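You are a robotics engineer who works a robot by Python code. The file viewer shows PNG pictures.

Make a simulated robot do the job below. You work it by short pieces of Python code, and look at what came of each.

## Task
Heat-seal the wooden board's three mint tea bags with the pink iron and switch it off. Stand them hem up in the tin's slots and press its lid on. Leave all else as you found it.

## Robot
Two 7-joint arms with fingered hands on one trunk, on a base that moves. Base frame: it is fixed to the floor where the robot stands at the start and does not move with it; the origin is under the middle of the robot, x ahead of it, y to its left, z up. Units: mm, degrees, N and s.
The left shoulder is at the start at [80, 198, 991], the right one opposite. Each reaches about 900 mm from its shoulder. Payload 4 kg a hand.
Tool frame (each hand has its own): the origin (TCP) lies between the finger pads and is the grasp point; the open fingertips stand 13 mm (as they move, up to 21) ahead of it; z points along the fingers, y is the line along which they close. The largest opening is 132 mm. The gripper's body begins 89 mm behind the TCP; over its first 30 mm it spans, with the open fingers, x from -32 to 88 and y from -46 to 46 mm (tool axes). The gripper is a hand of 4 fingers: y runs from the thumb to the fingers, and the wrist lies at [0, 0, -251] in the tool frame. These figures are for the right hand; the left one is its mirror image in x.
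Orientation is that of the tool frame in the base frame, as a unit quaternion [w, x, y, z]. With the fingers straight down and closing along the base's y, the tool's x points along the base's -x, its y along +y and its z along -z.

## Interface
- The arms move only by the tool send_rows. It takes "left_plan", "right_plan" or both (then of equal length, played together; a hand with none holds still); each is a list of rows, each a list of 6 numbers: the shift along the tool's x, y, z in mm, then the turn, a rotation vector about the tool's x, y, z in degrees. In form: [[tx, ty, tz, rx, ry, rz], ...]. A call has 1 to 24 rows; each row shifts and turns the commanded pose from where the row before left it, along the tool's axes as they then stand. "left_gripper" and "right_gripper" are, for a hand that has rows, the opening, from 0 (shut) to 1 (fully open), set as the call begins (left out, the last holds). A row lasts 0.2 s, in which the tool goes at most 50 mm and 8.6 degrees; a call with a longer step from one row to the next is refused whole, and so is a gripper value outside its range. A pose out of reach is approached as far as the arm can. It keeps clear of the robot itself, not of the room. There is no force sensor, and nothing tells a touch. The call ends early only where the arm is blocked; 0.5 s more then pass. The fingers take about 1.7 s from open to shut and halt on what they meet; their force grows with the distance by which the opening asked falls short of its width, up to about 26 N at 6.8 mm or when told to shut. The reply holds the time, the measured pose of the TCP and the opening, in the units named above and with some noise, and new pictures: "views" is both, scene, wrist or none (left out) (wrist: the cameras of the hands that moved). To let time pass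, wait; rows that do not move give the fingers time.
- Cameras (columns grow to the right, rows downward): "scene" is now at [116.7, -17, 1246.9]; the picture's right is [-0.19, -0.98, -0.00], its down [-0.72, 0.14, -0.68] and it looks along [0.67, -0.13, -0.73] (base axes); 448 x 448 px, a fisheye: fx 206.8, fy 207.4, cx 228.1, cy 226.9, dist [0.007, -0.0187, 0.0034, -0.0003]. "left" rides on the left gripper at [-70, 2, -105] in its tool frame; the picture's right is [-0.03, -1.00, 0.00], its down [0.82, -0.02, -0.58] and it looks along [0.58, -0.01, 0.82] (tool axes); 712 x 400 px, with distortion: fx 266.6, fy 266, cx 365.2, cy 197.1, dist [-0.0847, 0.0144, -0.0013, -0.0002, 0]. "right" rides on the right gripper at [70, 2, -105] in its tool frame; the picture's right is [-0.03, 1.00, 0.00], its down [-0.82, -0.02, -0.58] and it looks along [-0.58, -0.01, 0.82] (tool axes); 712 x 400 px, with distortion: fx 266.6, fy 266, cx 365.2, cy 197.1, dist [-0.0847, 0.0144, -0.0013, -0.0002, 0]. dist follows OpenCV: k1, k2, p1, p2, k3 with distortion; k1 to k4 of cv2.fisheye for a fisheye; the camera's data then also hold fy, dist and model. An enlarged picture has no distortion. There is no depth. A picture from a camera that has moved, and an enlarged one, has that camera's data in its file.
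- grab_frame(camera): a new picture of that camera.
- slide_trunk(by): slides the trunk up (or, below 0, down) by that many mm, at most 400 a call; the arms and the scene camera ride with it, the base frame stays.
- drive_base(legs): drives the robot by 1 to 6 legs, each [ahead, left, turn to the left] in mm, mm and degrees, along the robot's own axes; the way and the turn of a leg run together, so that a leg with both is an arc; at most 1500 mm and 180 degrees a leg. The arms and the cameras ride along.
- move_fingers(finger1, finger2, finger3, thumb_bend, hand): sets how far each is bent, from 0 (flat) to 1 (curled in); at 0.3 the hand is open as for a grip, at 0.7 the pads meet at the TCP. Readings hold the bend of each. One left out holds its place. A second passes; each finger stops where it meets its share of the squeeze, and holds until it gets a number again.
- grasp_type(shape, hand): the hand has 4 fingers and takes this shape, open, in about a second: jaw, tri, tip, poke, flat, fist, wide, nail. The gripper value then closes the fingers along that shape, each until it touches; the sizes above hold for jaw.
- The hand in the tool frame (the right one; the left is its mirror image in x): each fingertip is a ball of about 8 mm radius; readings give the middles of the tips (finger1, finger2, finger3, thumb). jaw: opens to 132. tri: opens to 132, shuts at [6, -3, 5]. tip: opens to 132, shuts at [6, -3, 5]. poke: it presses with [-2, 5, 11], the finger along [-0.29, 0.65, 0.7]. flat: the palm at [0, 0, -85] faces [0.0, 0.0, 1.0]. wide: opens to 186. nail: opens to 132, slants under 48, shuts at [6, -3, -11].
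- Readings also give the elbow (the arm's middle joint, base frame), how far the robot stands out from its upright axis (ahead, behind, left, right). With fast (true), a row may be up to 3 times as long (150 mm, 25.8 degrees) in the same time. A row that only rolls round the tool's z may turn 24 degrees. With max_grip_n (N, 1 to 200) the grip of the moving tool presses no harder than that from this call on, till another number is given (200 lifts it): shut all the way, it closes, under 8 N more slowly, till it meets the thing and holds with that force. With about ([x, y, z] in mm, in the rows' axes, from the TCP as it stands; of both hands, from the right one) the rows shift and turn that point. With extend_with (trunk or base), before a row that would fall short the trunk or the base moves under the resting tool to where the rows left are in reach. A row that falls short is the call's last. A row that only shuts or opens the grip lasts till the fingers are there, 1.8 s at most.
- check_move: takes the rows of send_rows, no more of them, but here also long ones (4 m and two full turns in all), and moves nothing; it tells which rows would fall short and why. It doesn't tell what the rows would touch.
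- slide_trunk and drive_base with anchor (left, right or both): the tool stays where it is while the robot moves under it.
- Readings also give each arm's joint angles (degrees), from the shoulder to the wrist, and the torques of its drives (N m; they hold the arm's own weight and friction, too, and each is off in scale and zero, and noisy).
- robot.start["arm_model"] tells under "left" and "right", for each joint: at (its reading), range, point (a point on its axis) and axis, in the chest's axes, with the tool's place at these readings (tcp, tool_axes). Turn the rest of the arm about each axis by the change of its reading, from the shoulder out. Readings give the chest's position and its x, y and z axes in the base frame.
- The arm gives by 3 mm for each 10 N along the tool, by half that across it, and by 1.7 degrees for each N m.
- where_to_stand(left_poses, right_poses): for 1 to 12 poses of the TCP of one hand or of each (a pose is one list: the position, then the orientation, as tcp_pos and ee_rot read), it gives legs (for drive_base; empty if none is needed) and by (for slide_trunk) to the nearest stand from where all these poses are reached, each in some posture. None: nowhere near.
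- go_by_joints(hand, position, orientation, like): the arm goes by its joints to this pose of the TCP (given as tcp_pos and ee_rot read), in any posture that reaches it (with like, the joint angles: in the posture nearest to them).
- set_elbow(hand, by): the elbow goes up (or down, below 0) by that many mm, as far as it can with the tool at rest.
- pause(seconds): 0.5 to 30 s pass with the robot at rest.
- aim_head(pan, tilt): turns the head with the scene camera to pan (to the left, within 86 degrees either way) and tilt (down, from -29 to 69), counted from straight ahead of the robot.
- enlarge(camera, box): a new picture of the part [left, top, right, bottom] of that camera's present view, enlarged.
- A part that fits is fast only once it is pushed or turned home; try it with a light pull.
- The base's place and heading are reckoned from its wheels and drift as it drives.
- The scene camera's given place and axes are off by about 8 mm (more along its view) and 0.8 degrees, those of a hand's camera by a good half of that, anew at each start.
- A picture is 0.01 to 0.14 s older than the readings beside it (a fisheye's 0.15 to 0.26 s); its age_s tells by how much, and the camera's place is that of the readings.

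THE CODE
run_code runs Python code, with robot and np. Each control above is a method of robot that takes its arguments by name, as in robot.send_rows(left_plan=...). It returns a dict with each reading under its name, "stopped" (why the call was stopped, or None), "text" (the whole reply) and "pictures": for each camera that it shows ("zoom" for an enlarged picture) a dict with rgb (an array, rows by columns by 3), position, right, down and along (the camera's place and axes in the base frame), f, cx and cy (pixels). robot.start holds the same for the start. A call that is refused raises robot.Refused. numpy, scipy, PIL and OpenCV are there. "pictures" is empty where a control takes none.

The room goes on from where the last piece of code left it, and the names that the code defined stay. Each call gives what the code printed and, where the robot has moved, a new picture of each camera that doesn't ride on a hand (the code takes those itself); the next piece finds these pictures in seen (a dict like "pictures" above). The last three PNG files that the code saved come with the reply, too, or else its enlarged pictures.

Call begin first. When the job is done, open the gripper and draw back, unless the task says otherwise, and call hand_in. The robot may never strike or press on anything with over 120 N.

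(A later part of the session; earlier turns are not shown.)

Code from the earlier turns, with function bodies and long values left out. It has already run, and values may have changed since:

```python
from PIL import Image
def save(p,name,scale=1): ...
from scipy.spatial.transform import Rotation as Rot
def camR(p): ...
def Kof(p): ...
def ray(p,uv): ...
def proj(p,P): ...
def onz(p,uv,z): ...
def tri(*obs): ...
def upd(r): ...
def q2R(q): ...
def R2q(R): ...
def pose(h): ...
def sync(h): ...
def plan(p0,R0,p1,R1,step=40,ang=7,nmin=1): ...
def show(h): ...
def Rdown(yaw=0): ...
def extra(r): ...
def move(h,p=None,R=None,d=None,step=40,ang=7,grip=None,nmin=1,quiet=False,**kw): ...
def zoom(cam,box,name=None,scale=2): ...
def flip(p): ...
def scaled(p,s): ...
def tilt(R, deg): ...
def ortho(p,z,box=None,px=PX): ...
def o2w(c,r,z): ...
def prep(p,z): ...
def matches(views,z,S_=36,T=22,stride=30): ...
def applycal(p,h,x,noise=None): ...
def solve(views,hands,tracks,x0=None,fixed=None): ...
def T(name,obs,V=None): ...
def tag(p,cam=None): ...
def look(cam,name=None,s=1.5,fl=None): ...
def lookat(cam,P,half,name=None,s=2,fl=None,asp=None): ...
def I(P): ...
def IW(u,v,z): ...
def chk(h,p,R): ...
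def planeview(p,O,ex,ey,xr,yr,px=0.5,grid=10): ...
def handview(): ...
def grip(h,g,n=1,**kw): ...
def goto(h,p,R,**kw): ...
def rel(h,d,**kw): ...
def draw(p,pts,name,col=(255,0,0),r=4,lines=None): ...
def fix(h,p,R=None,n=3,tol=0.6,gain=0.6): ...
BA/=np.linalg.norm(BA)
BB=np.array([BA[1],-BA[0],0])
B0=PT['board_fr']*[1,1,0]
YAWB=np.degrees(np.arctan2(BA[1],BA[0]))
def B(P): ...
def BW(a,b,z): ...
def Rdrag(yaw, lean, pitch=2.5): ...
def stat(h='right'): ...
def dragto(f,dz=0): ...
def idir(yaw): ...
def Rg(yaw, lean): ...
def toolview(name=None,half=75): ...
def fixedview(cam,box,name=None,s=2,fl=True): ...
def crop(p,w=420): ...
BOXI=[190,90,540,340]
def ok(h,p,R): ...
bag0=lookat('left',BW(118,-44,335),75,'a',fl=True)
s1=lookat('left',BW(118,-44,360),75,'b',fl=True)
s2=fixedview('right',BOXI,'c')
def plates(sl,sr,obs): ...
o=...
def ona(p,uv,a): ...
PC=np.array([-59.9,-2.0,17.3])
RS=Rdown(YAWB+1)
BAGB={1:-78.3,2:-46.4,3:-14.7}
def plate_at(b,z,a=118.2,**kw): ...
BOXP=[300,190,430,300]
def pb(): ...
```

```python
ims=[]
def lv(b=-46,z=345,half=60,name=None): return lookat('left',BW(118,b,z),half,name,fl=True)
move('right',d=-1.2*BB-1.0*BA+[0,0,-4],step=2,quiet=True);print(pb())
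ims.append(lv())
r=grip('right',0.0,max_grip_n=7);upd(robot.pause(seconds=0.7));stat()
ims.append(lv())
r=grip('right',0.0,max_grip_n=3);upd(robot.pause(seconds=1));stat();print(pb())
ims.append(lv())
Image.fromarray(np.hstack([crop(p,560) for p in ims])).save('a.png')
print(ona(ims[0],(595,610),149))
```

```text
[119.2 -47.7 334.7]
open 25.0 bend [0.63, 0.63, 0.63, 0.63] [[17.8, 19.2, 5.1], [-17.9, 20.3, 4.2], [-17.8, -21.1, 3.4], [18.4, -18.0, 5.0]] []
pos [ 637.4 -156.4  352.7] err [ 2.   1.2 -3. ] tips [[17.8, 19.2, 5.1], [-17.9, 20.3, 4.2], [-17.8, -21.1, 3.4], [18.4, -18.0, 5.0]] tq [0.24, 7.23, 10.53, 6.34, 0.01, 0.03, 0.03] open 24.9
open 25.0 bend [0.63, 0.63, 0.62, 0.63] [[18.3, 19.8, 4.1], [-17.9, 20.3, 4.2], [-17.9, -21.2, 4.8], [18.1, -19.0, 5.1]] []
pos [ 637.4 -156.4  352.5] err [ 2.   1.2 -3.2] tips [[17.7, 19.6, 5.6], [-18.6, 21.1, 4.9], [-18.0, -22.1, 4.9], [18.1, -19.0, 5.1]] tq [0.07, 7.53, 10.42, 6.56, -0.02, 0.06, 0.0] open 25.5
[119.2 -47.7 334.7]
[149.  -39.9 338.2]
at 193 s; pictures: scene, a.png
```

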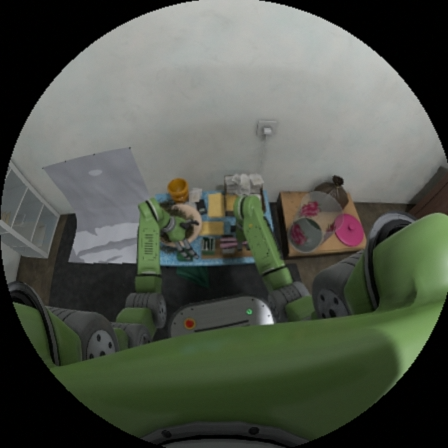

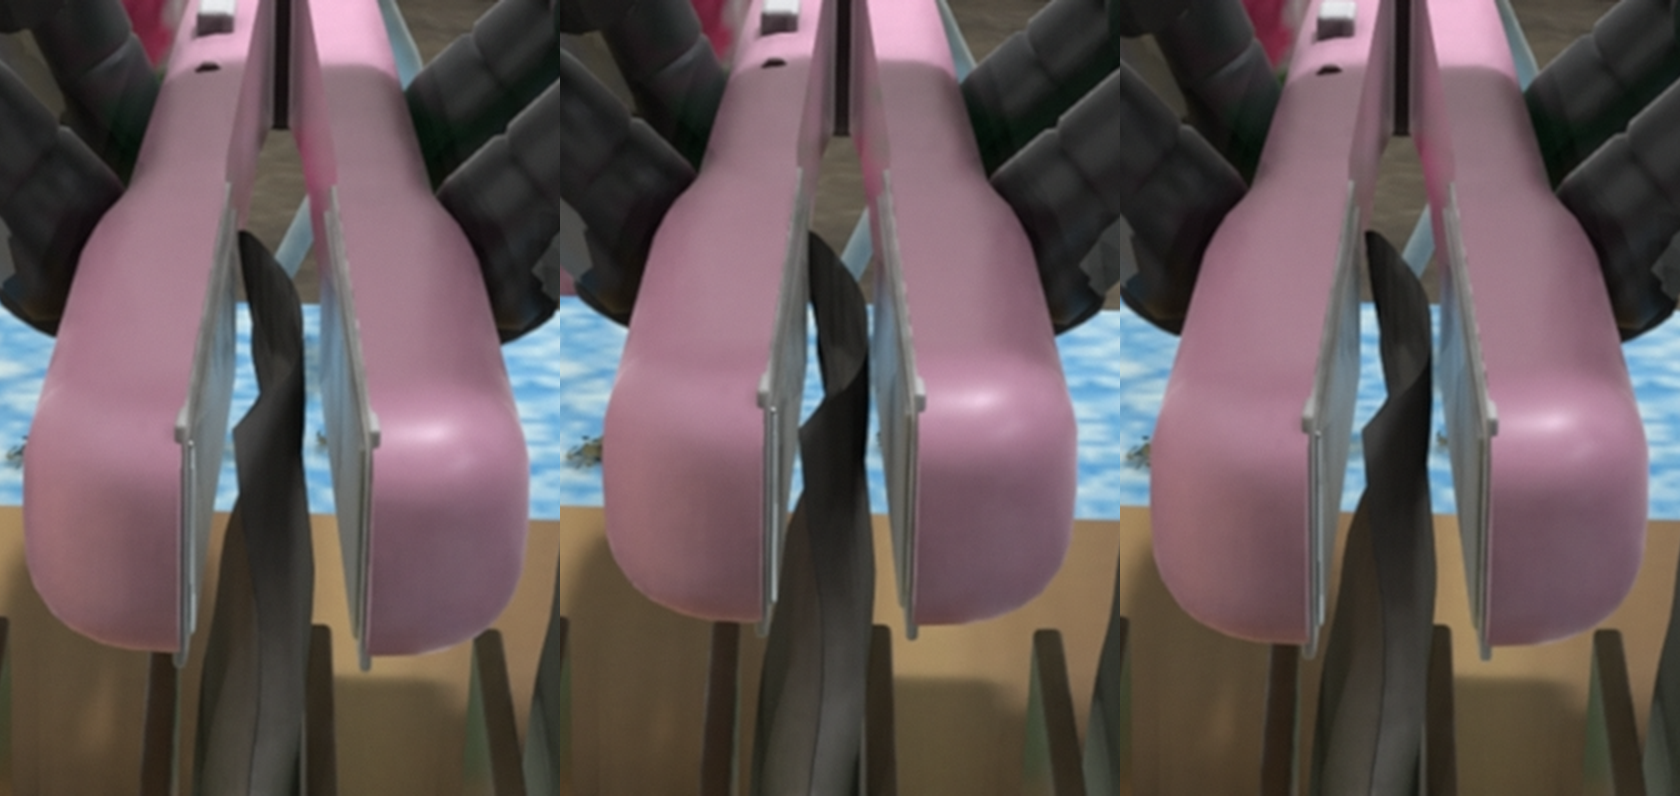

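```python
ims=[]
move('right',d=[0,0,3.3],step=2,quiet=True);print(pb())
ims.append(lv())
r=grip('right',0.0,max_grip_n=7);upd(robot.pause(seconds=0.7));stat()
ims.append(lv())
r=grip('right',0.0,max_grip_n=3);upd(robot.pause(seconds=1));stat();print(pb())
ims.append(lv())
Image.fromarray(np.hstack([crop(p,560) for p in ims])).save('a.png')
```

```text
[119.3 -49.2 337.9]
open 25.6 bend [0.64, 0.64, 0.63, 0.63] [[18.3, 19.0, 4.0], [-17.7, 17.6, 3.7], [-18.6, -20.4, 4.2], [18.9, -18.3, 4.2]] []
pos [ 636.  -156.   355.8] err [ 0.6  1.6 -3.2] tips [[18.3, 19.0, 4.0], [-17.7, 17.6, 3.7], [-18.1, -19.2, 4.4], [18.9, -18.3, 4.2]] tq [0.17, 7.1, 10.51, 6.35, 0.05, 0.09, -0.02] open 25.2
open 25.2 bend [0.64, 0.63, 0.63, 0.63] [[18.3, 19.0, 4.0], [-17.9, 19.0, 4.8], [-18.3, -21.4, 3.9], [17.8, -19.8, 5.2]] []
pos [ 635.9 -156.   355.7] err [ 0.5  1.6 -3.3] tips [[18.7, 20.7, 5.3], [-17.9, 20.7, 5.7], [-18.1, -22.0, 5.4], [17.8, -19.8, 5.2]] tq [0.06, 7.01, 10.84, 6.62, 0.02, 0.01, -0.03] open 26.7
[119.3 -49.3 338. ]
at 197 s; pictures: scene, a.png
```

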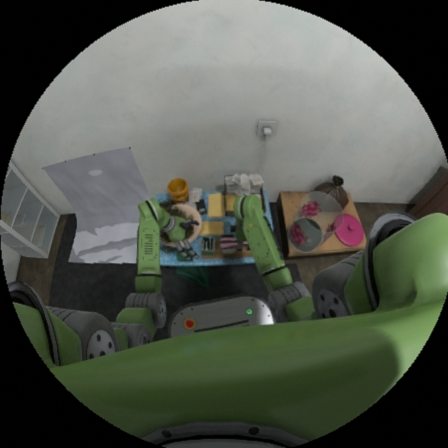

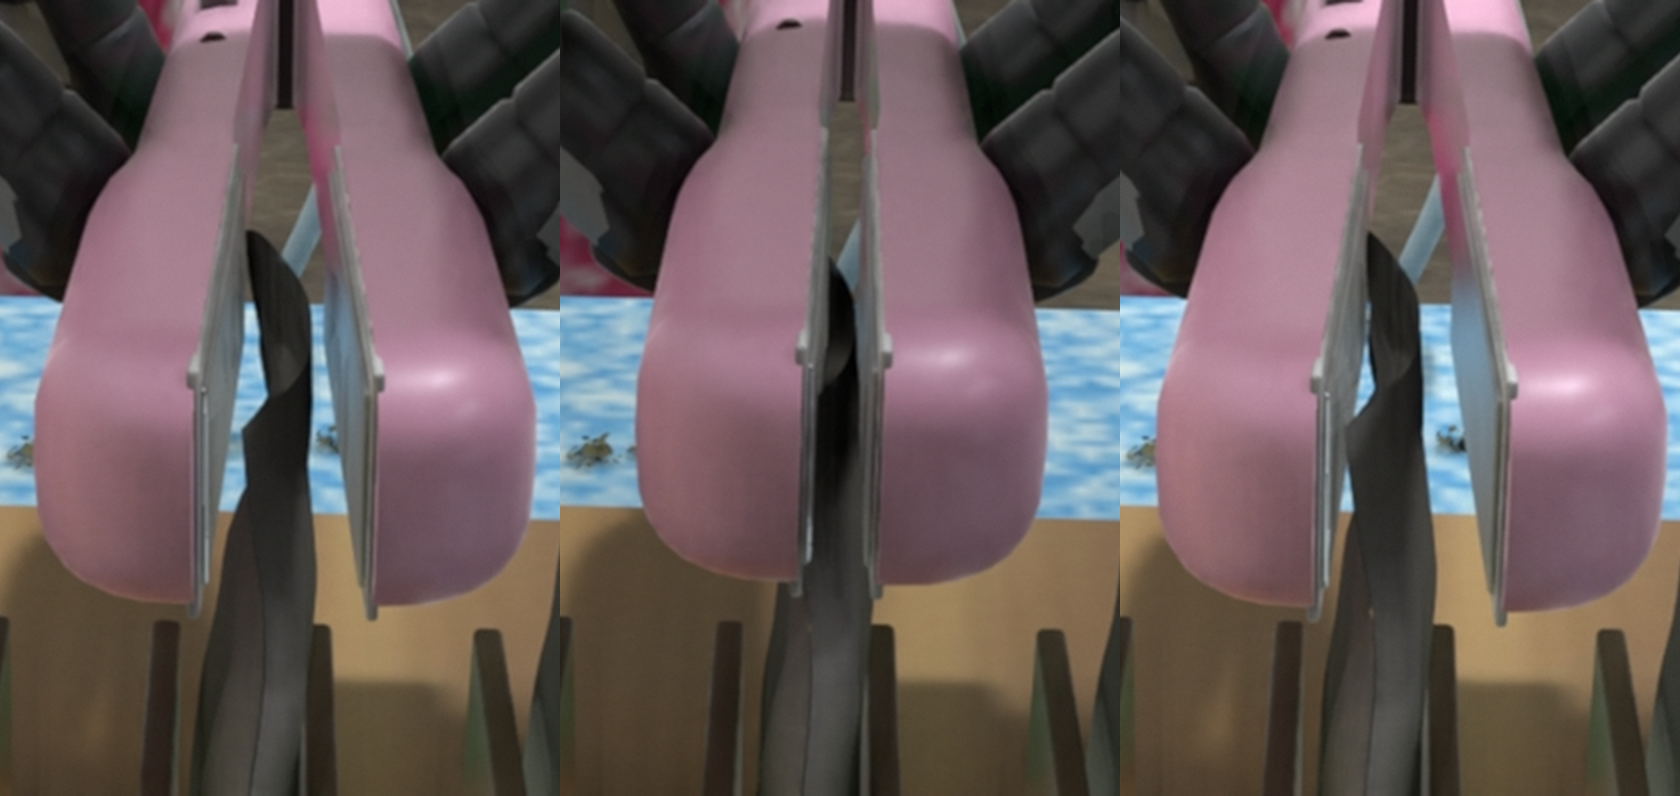

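```python
move('right',d=[0,0,22],step=3,quiet=True)
move('right',d=[0,0,10],step=5,quiet=True)
a=lv(z=340,half=75,name='a')
r=grip('right',0.0,max_grip_n=7)
move('right',BW(38,22,385),RS,step=10,quiet=True)
move('left',BW(275,20,420),tilt(Rdown(YAWB),20),step=25,ang=3,quiet=True)
goto('right',BW(38,26,330),RS,step=8)
b=lookat('left',BW(70,40,315),100,'b',fl=True)
c=fixedview('right',BOXI,'c')
```

```text
open 23.2 bend [0.64, 0.65, 0.64, 0.64] [[17.3, 17.4, 4.2], [-18.1, 18.2, 4.0], [-17.7, -18.9, 4.2], [18.2, -17.0, 4.8]] []
right at [ 706.9 -189.7  329.8] off [-0.5  0.3 -0.2] rot [-0.4 -0.1  0. ]
at 207 s; pictures: scene, a.png, b.png, c.png
```

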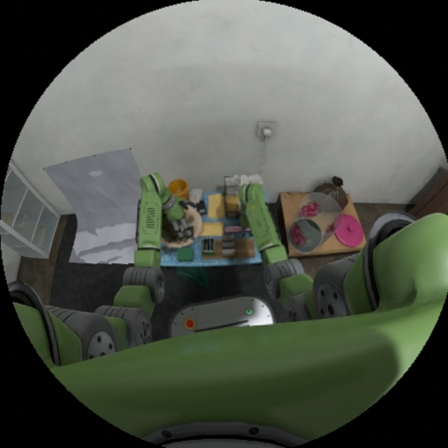

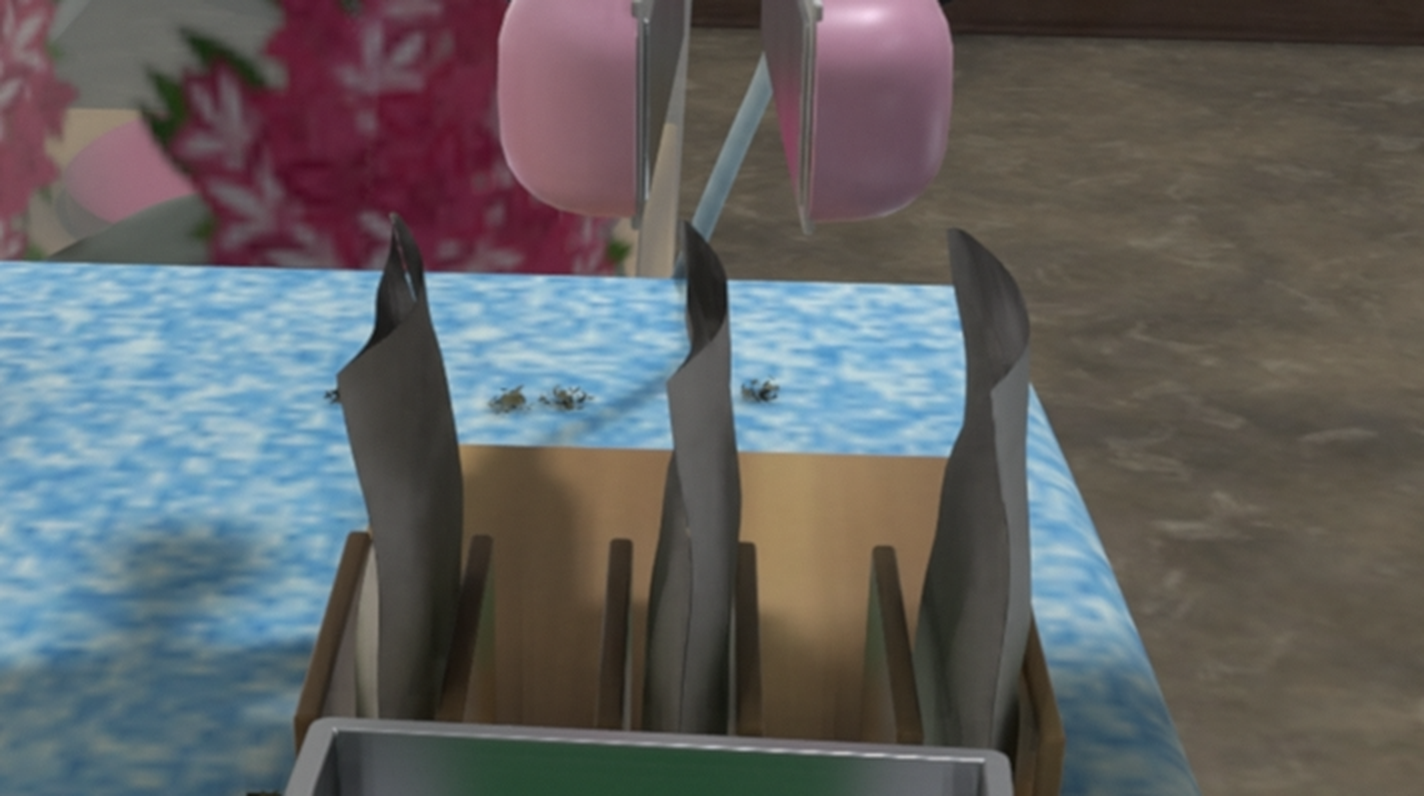

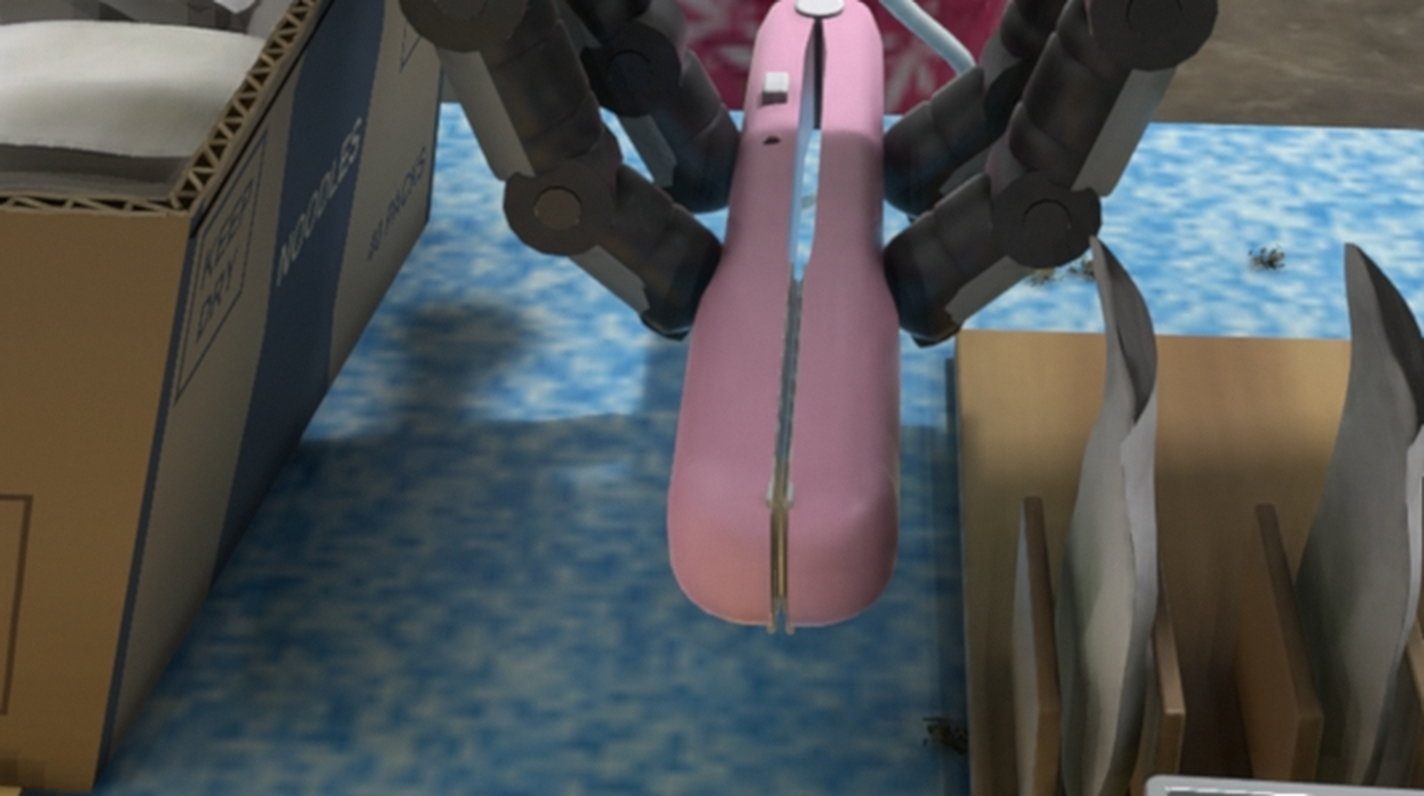

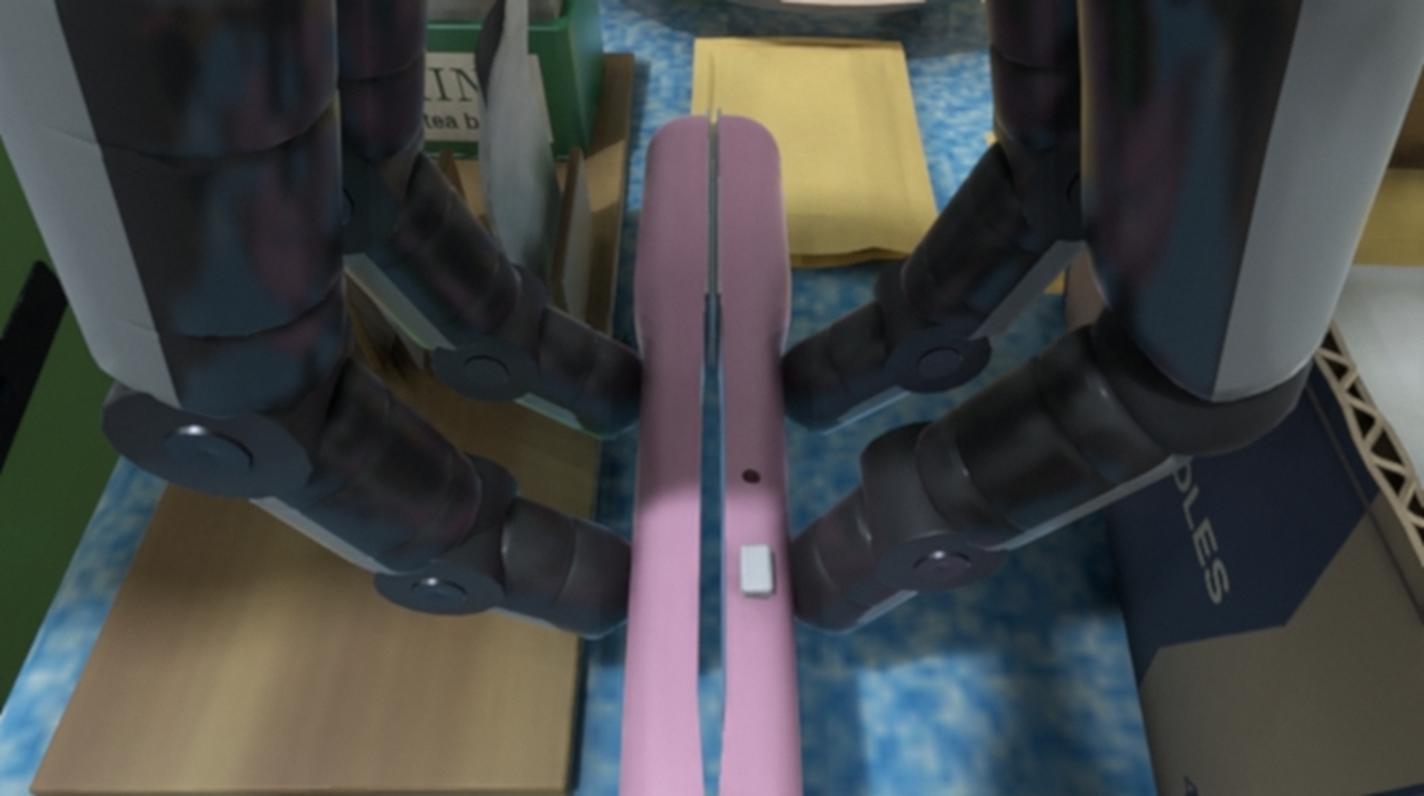

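```python
move('right',d=3*BB+[0,0,-18],step=4,quiet=True);print(B(pose('right')[0]))
move('right',d=3*BB+[0,0,-11],step=3,quiet=True);print(B(pose('right')[0]))
r=grip('right',0.0,max_grip_n=3);upd(robot.pause(seconds=0.7))
move('right',d=[0,0,-3.5],step=2,quiet=True);stat();print(B(pose('right')[0]))
a=lookat('left',BW(70,40,305),100,'a',fl=True)
grip('right',33/132);upd(robot.pause(seconds=0.5));stat()
b=lookat('left',BW(70,40,305),100,'b',fl=True)
```

```text
[ 37.7  28.3 312.7]
[ 38.1  32.1 302.1]
open 24.3 bend [0.64, 0.63, 0.63, 0.63] [[18.5, 19.0, 3.8], [-18.7, 19.0, 5.7], [-18.2, -20.4, 5.3], [17.4, -18.4, 5.8]] []
pos [ 712.7 -190.2  298.1] err [ 0.7  2.  -3.1] tips [[18.3, 20.2, 5.7], [-18.2, 21.1, 4.8], [-18.6, -22.2, 5.4], [18.3, -18.5, 4.9]] tq [0.6, 11.37, 10.45, 6.19, 0.03, -0.06, 0.02] open 26.0
[ 38.6  31.2 298.1]
open 31.9 bend [0.6, 0.6, 0.6, 0.6] [[18.1, 24.3, 4.3], [-18.4, 24.0, 5.2], [-17.6, -23.8, 5.1], [18.2, -24.1, 5.1]] []
pos [ 712.8 -190.2  298.2] err [ 0.8  2.  -3. ] tips [[18.1, 24.3, 4.3], [-18.4, 24.0, 5.2], [-17.6, -23.8, 5.1], [18.2, -24.1, 5.1]] tq [0.1, 10.9, 10.52, 6.33, -0.01, 0.0, -0.03] open 32.0
at 214 s; pictures: scene, a.png, b.png
```

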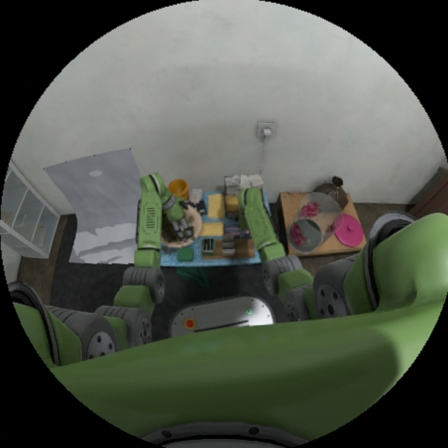

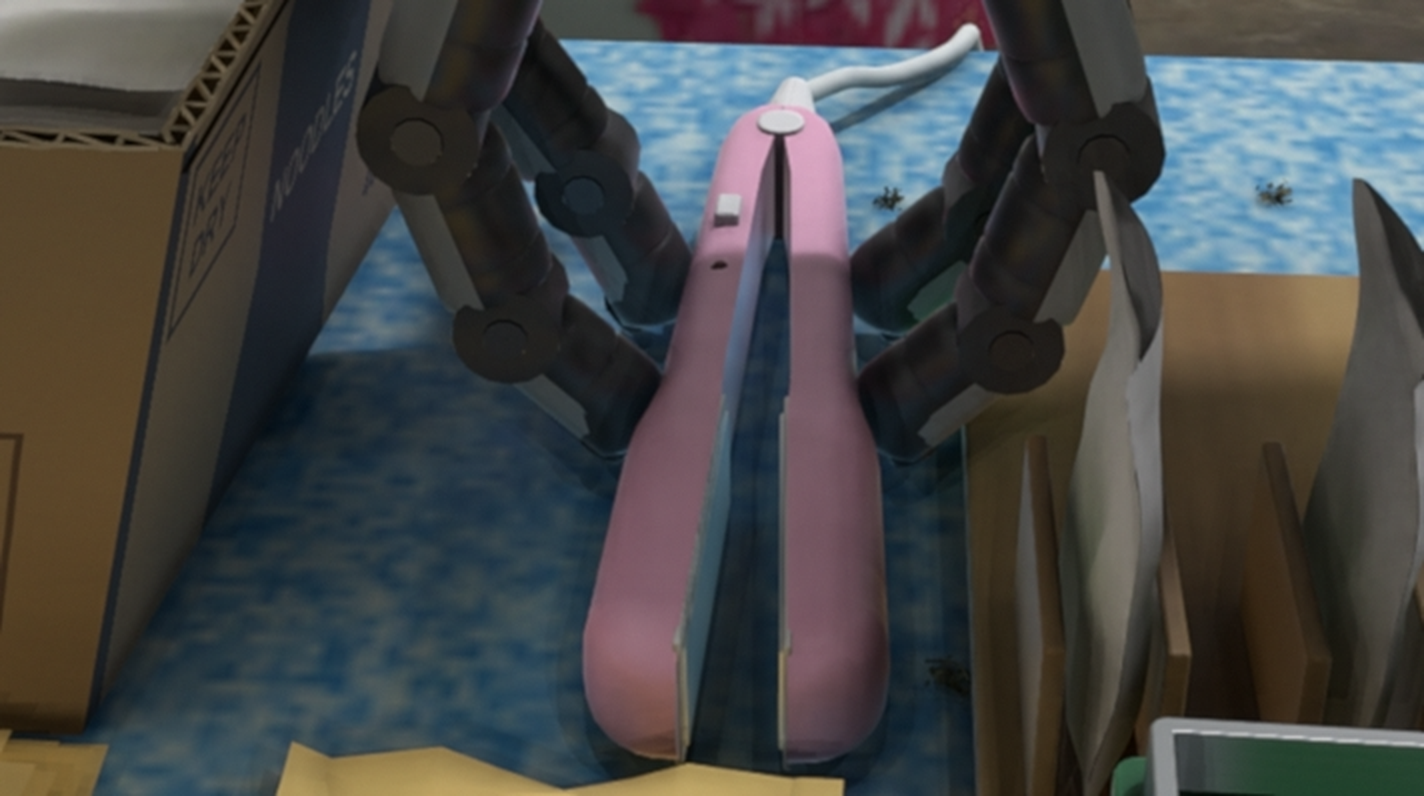

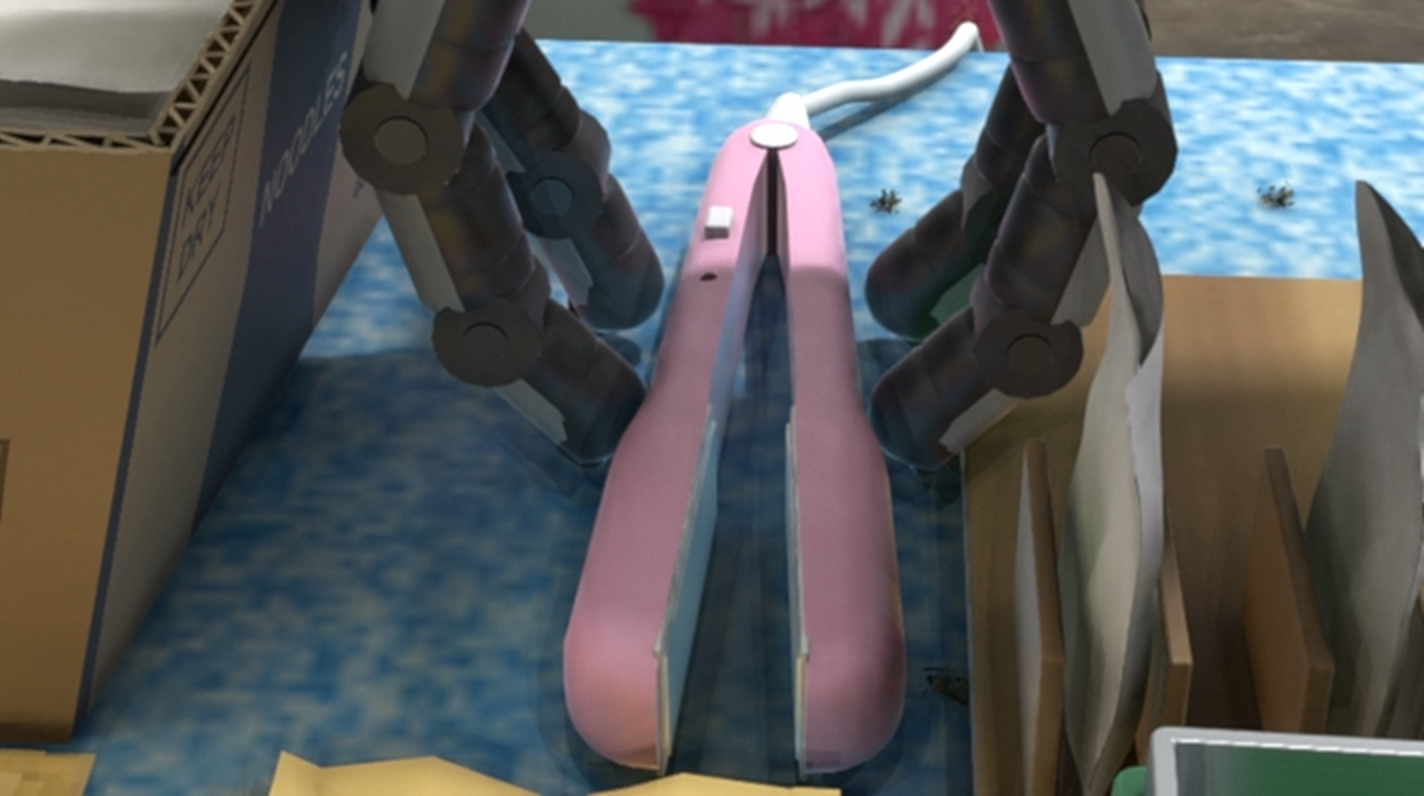

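```python
move('right',d=-0.7*BB+[0,0,6],step=2,quiet=True)
move('right',d=-2.3*BB+[0,0,9],step=3,quiet=True)
move('right',d=-4*BB+[0,0,18],step=5,quiet=True)
move('right',d=-5*BB+[0,0,70],step=15,quiet=True)
j1=lookat('left',BW(60,35,300),90,'a',fl=True)
move('right',d=-35*BA,quiet=True)
j2=lookat('right',BW(45,35,300),140,'b')
move('right',BW(30,60,430),Rdown(YAWB+90)*Rot.from_euler('y',-10,degrees=True),quiet=True)
j3=lookat('right',BW(35,40,295),50,'c',fl=False);print(B(j3['position']))
```

```text
[ 30.7 145.4 513.7]
at 222 s; pictures: scene, a.png, b.png, c.png
```

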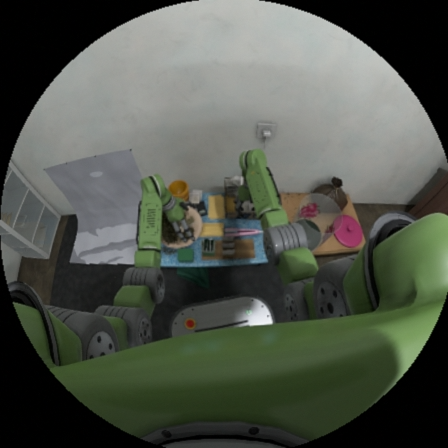

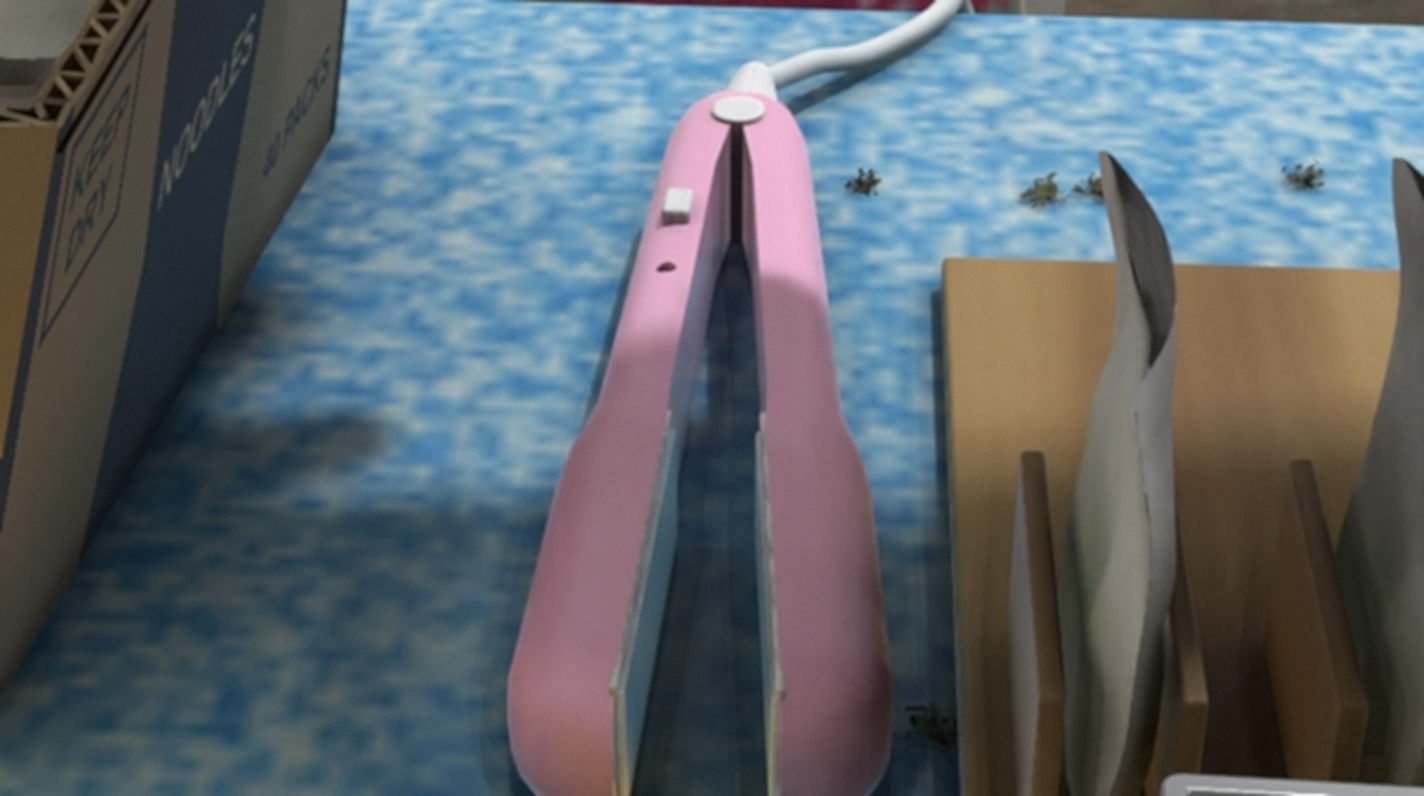

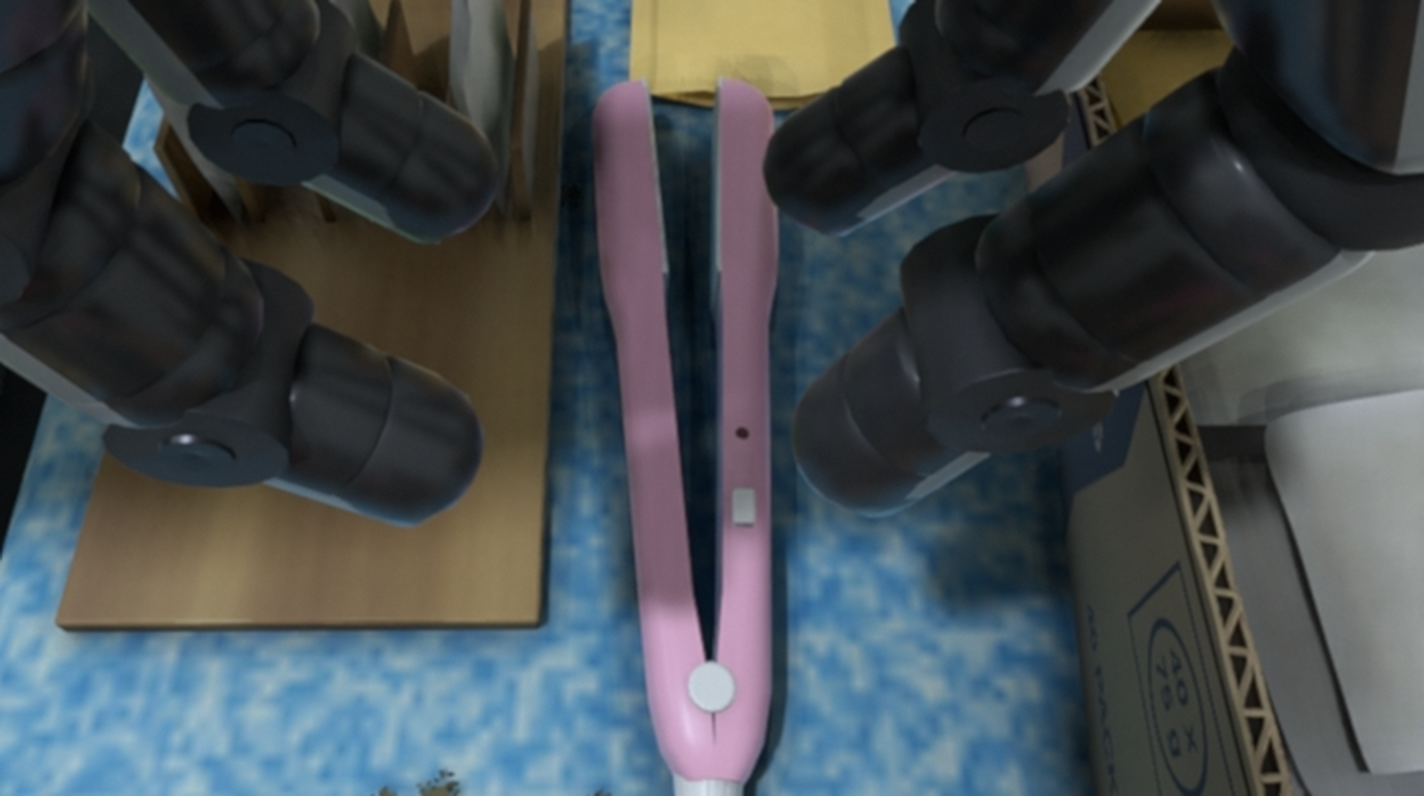

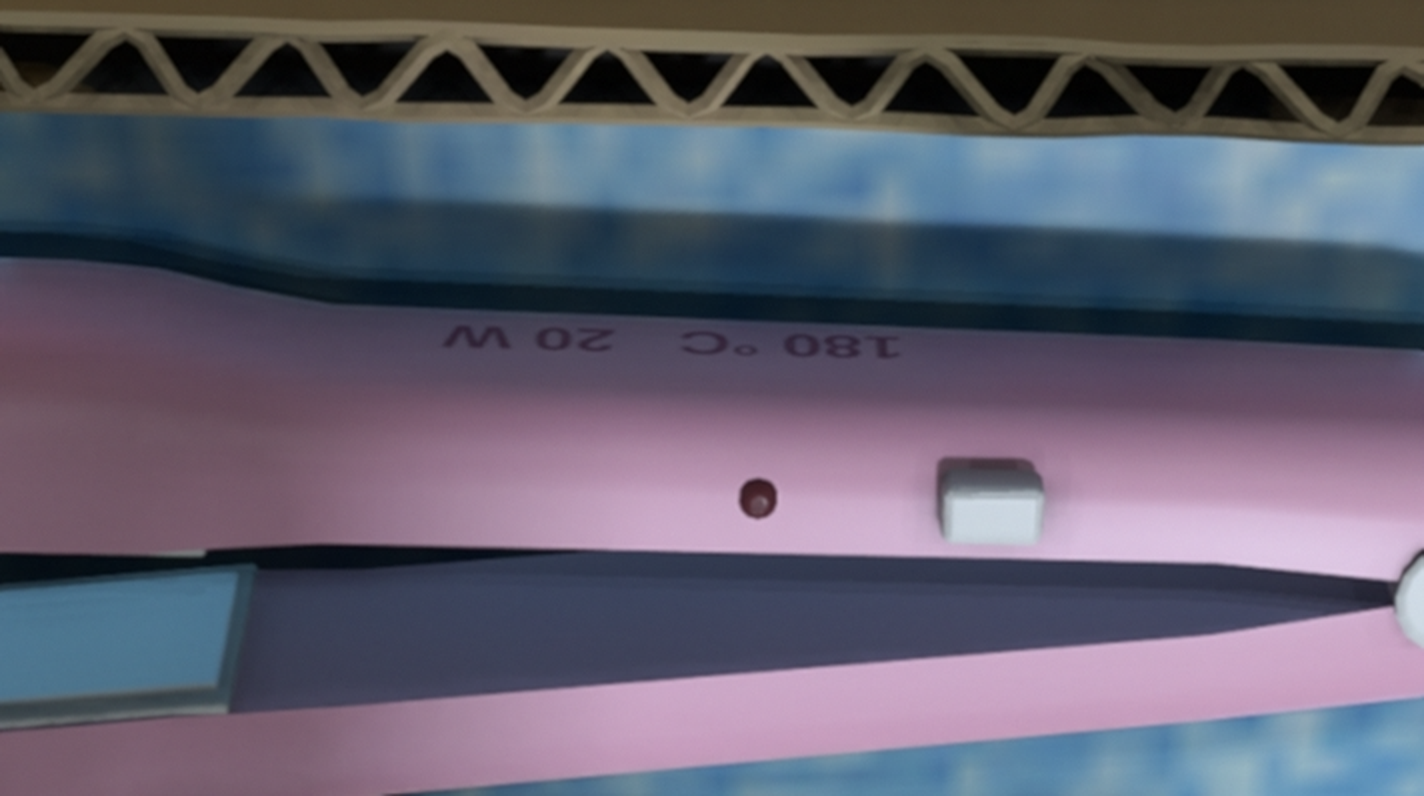

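```python
IR={}
for n,u1,u2 in [('hinge',(712,685),(738,109)),('button',(744,504),(677,196)),('led',(742,433),(666,267)),('fp',(721,78),(616,688)),('np',(645,81),(781,691))]:
    P,e=tri((j2,u1),(j1,u2));print(n,B(P),e);IR[n]=P
print(B(onz(j3,(993,522),302.8)))
RPK=Rdown(YAWB-90)
move('right',BW(15,20,420),Rdown(YAWB),quiet=True)
move('right',BW(15,30,390),RPK,quiet=True)
r=upd(robot.grasp_type(shape='poke',hand='right'));r=upd(robot.pause(seconds=1));print(r['right_fingertips'])
TP=np.array(r['right_fingertips'][3])
BT=IR['button'].copy();BT[2]=302.8
goto('right',BT+[0,0,8+9]-RPK.apply(TP),RPK,step=10)
a=lookat('left',BT+[0,0,10],45,'a',fl=True)
b=lookat('right',BT+[0,0,5],45,'b')
```

```text
hinge [-17.   32.3 300.3] [1.3 1.3]
button [ 15.2  39.6 302.4] [1.2 1.2]
led [ 31.2  40.3 299.8] [1.2 1.2]
fp [126.8  40.5 300.2] [1.5 1.5]
np [126.2  21.9 300. ] [1.4 1.4]
[ 16.3  38.2 302.8]
[[18.0, 11.3, -33.7], [-17.8, 10.4, -32.4], [-18.1, -10.9, -33.3], [0.6, 0.5, 6.3]]
right at [ 717.2 -215.3  325.4] off [-0.4 -0.  -0.7] rot [ 0.2 -0.1 -0. ]
at 234 s; pictures: scene, a.png, b.png
```

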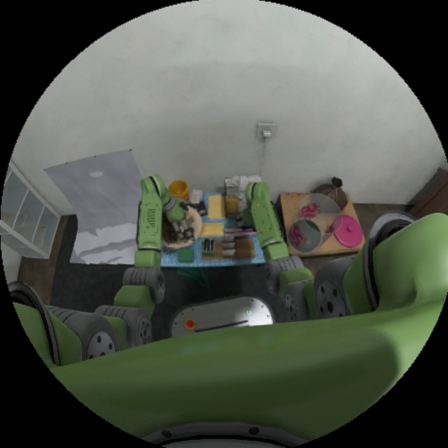

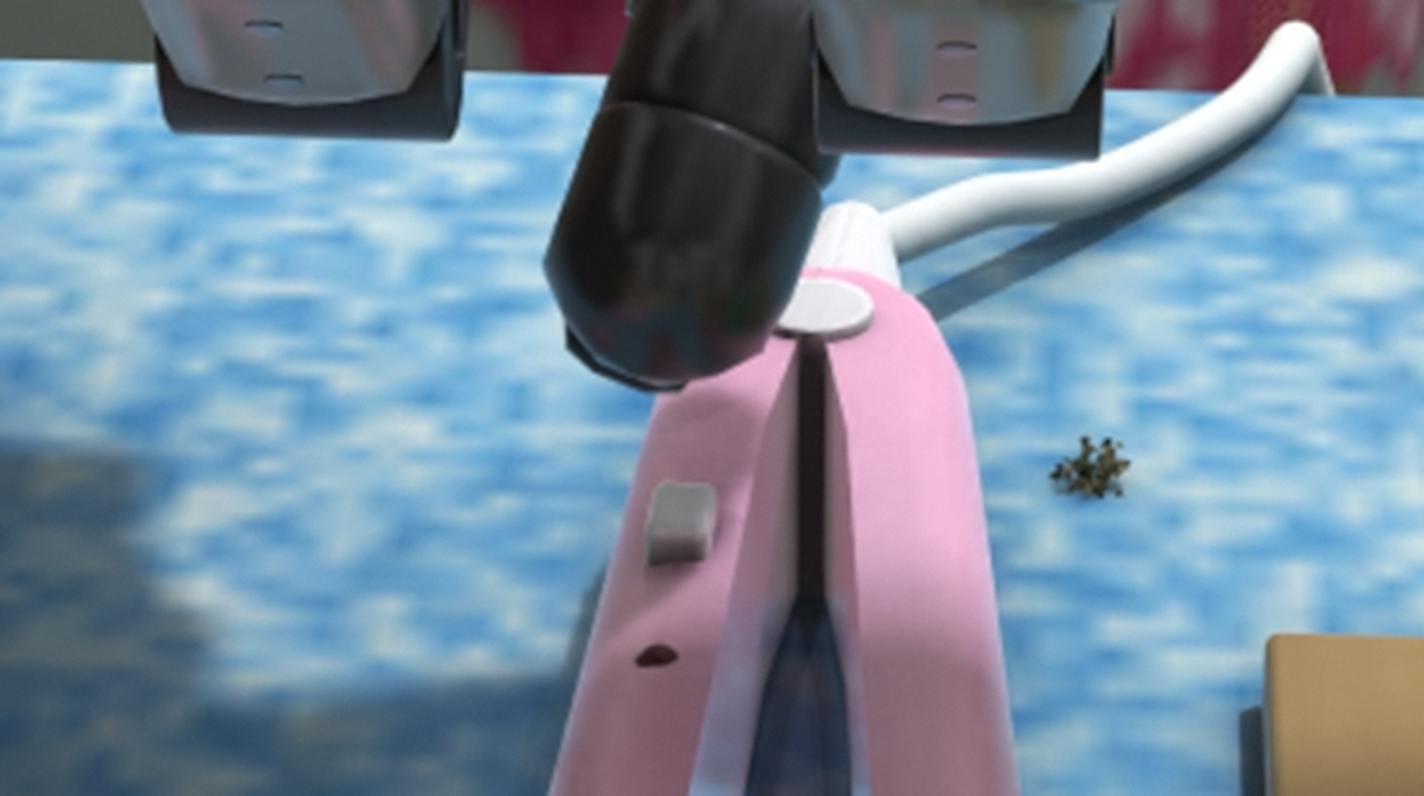

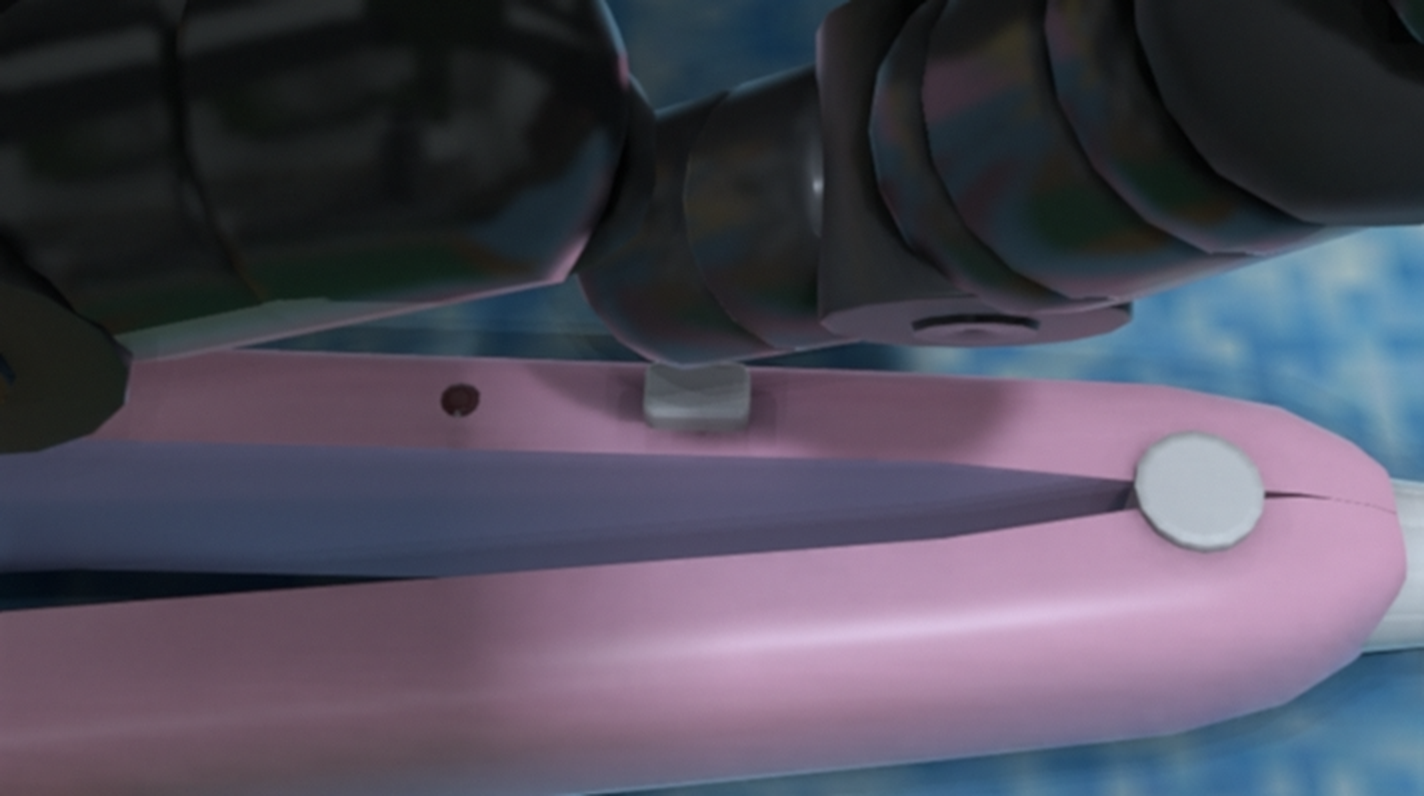

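```python
def bv(): return crop(lookat('left',BT+[0,0,3],45,fl=True,s=1.3),420)
move('right',d=-0.7*BB+[0,0,-6],step=2,quiet=True);stat();ims=[bv()]
for i in range(3):
    move('right',d=[0,0,-1.8],quiet=True);stat();ims.append(bv())
Image.fromarray(np.hstack(ims)).save('a.png')
```

```text
pos [ 716.4 -213.6  319.5] err [ 0.7  2.8 -3.7] tips [[18.0, 11.3, -33.7], [-17.8, 10.4, -32.4], [-18.1, -10.9, -33.3], [0.6, 0.5, 6.3]] tq [0.79, 11.4, 9.87, 6.22, 0.11, -0.05, 0.0] open 0.2
pos [ 718.2 -213.4  319.3] err [ 2.5  3.  -2.1] tips [[18.0, 11.3, -33.7], [-17.8, 10.4, -32.4], [-18.1, -10.9, -33.3], [-0.1, -0.5, 4.9]] tq [0.16, 10.62, 9.19, 5.39, 0.22, -0.09, 0.03] open 0.2
pos [ 718.3 -213.6  319.1] err [ 2.6  2.8 -0.5] tips [[18.0, 11.3, -33.7], [-17.8, 10.4, -32.4], [-18.1, -10.9, -33.3], [0.7, 1.0, 5.3]] tq [-0.07, 10.24, 8.6, 4.84, 0.19, -0.12, 0.02] open 0.2
pos [ 719.9 -215.1  318.9] err [4.2 1.3 1.1] tips [[18.0, 11.3, -33.7], [-17.8, 10.4, -32.4], [-18.1, -10.9, -33.3], [0.7, 1.0, 5.3]] tq [-0.17, 7.68, 7.16, 4.24, 0.57, -0.05, 0.03] open 0.2
at 237 s; pictures: scene, a.png
```

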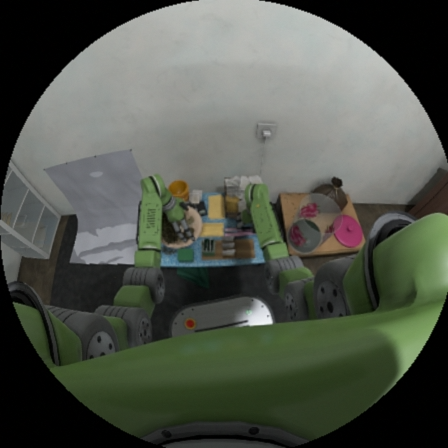

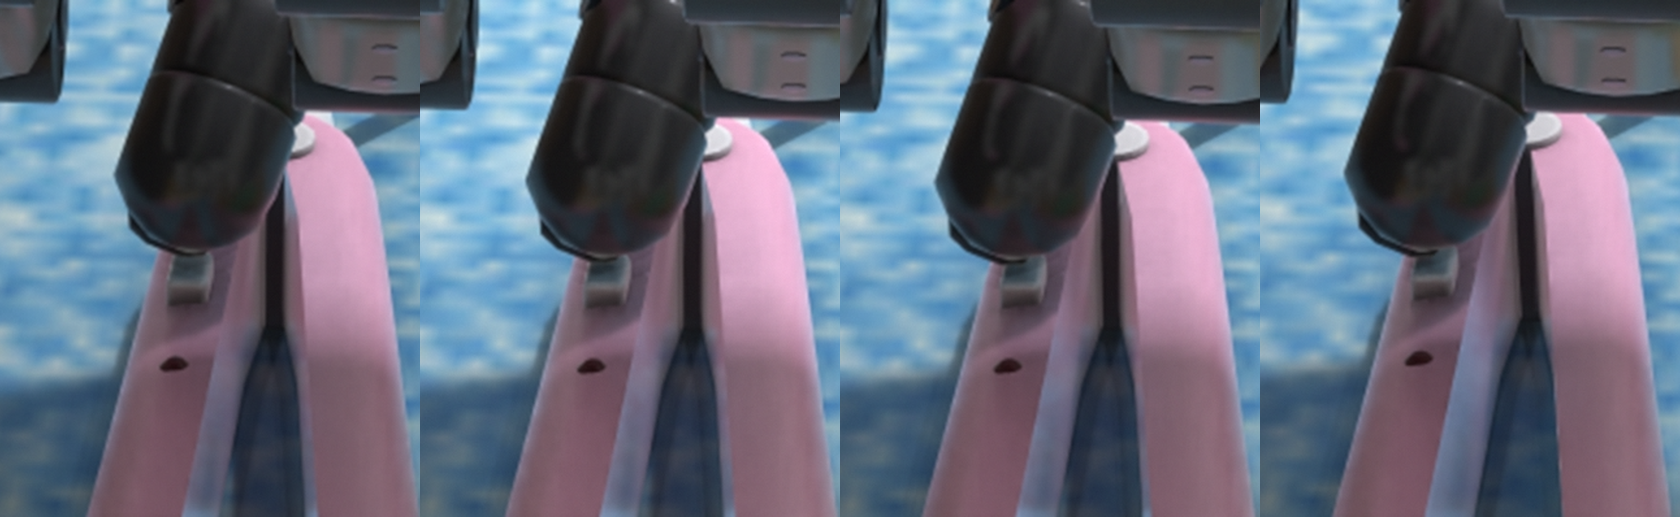

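```python
a0=lookat('right',BT+[0,0,0],22,'a')
move('right',d=[0,0,25],step=4,quiet=True);stat()
a=lookat('left',BT+[0,0,0],38,'b',fl=True)
b=lookat('right',BT+[0,0,0],25,'c')
```

```text
pos [ 715.6 -213.1  339.6] err [-0.1  3.3 -3.2] tips [[18.0, 11.3, -33.7], [-17.8, 10.4, -32.4], [-18.1, -10.9, -33.3], [-0.1, -0.6, 5.5]] tq [0.21, 11.38, 10.25, 5.67, -0.01, 0.08, -0.06] open 0.2
at 239 s; pictures: scene, a.png, b.png, c.png
```

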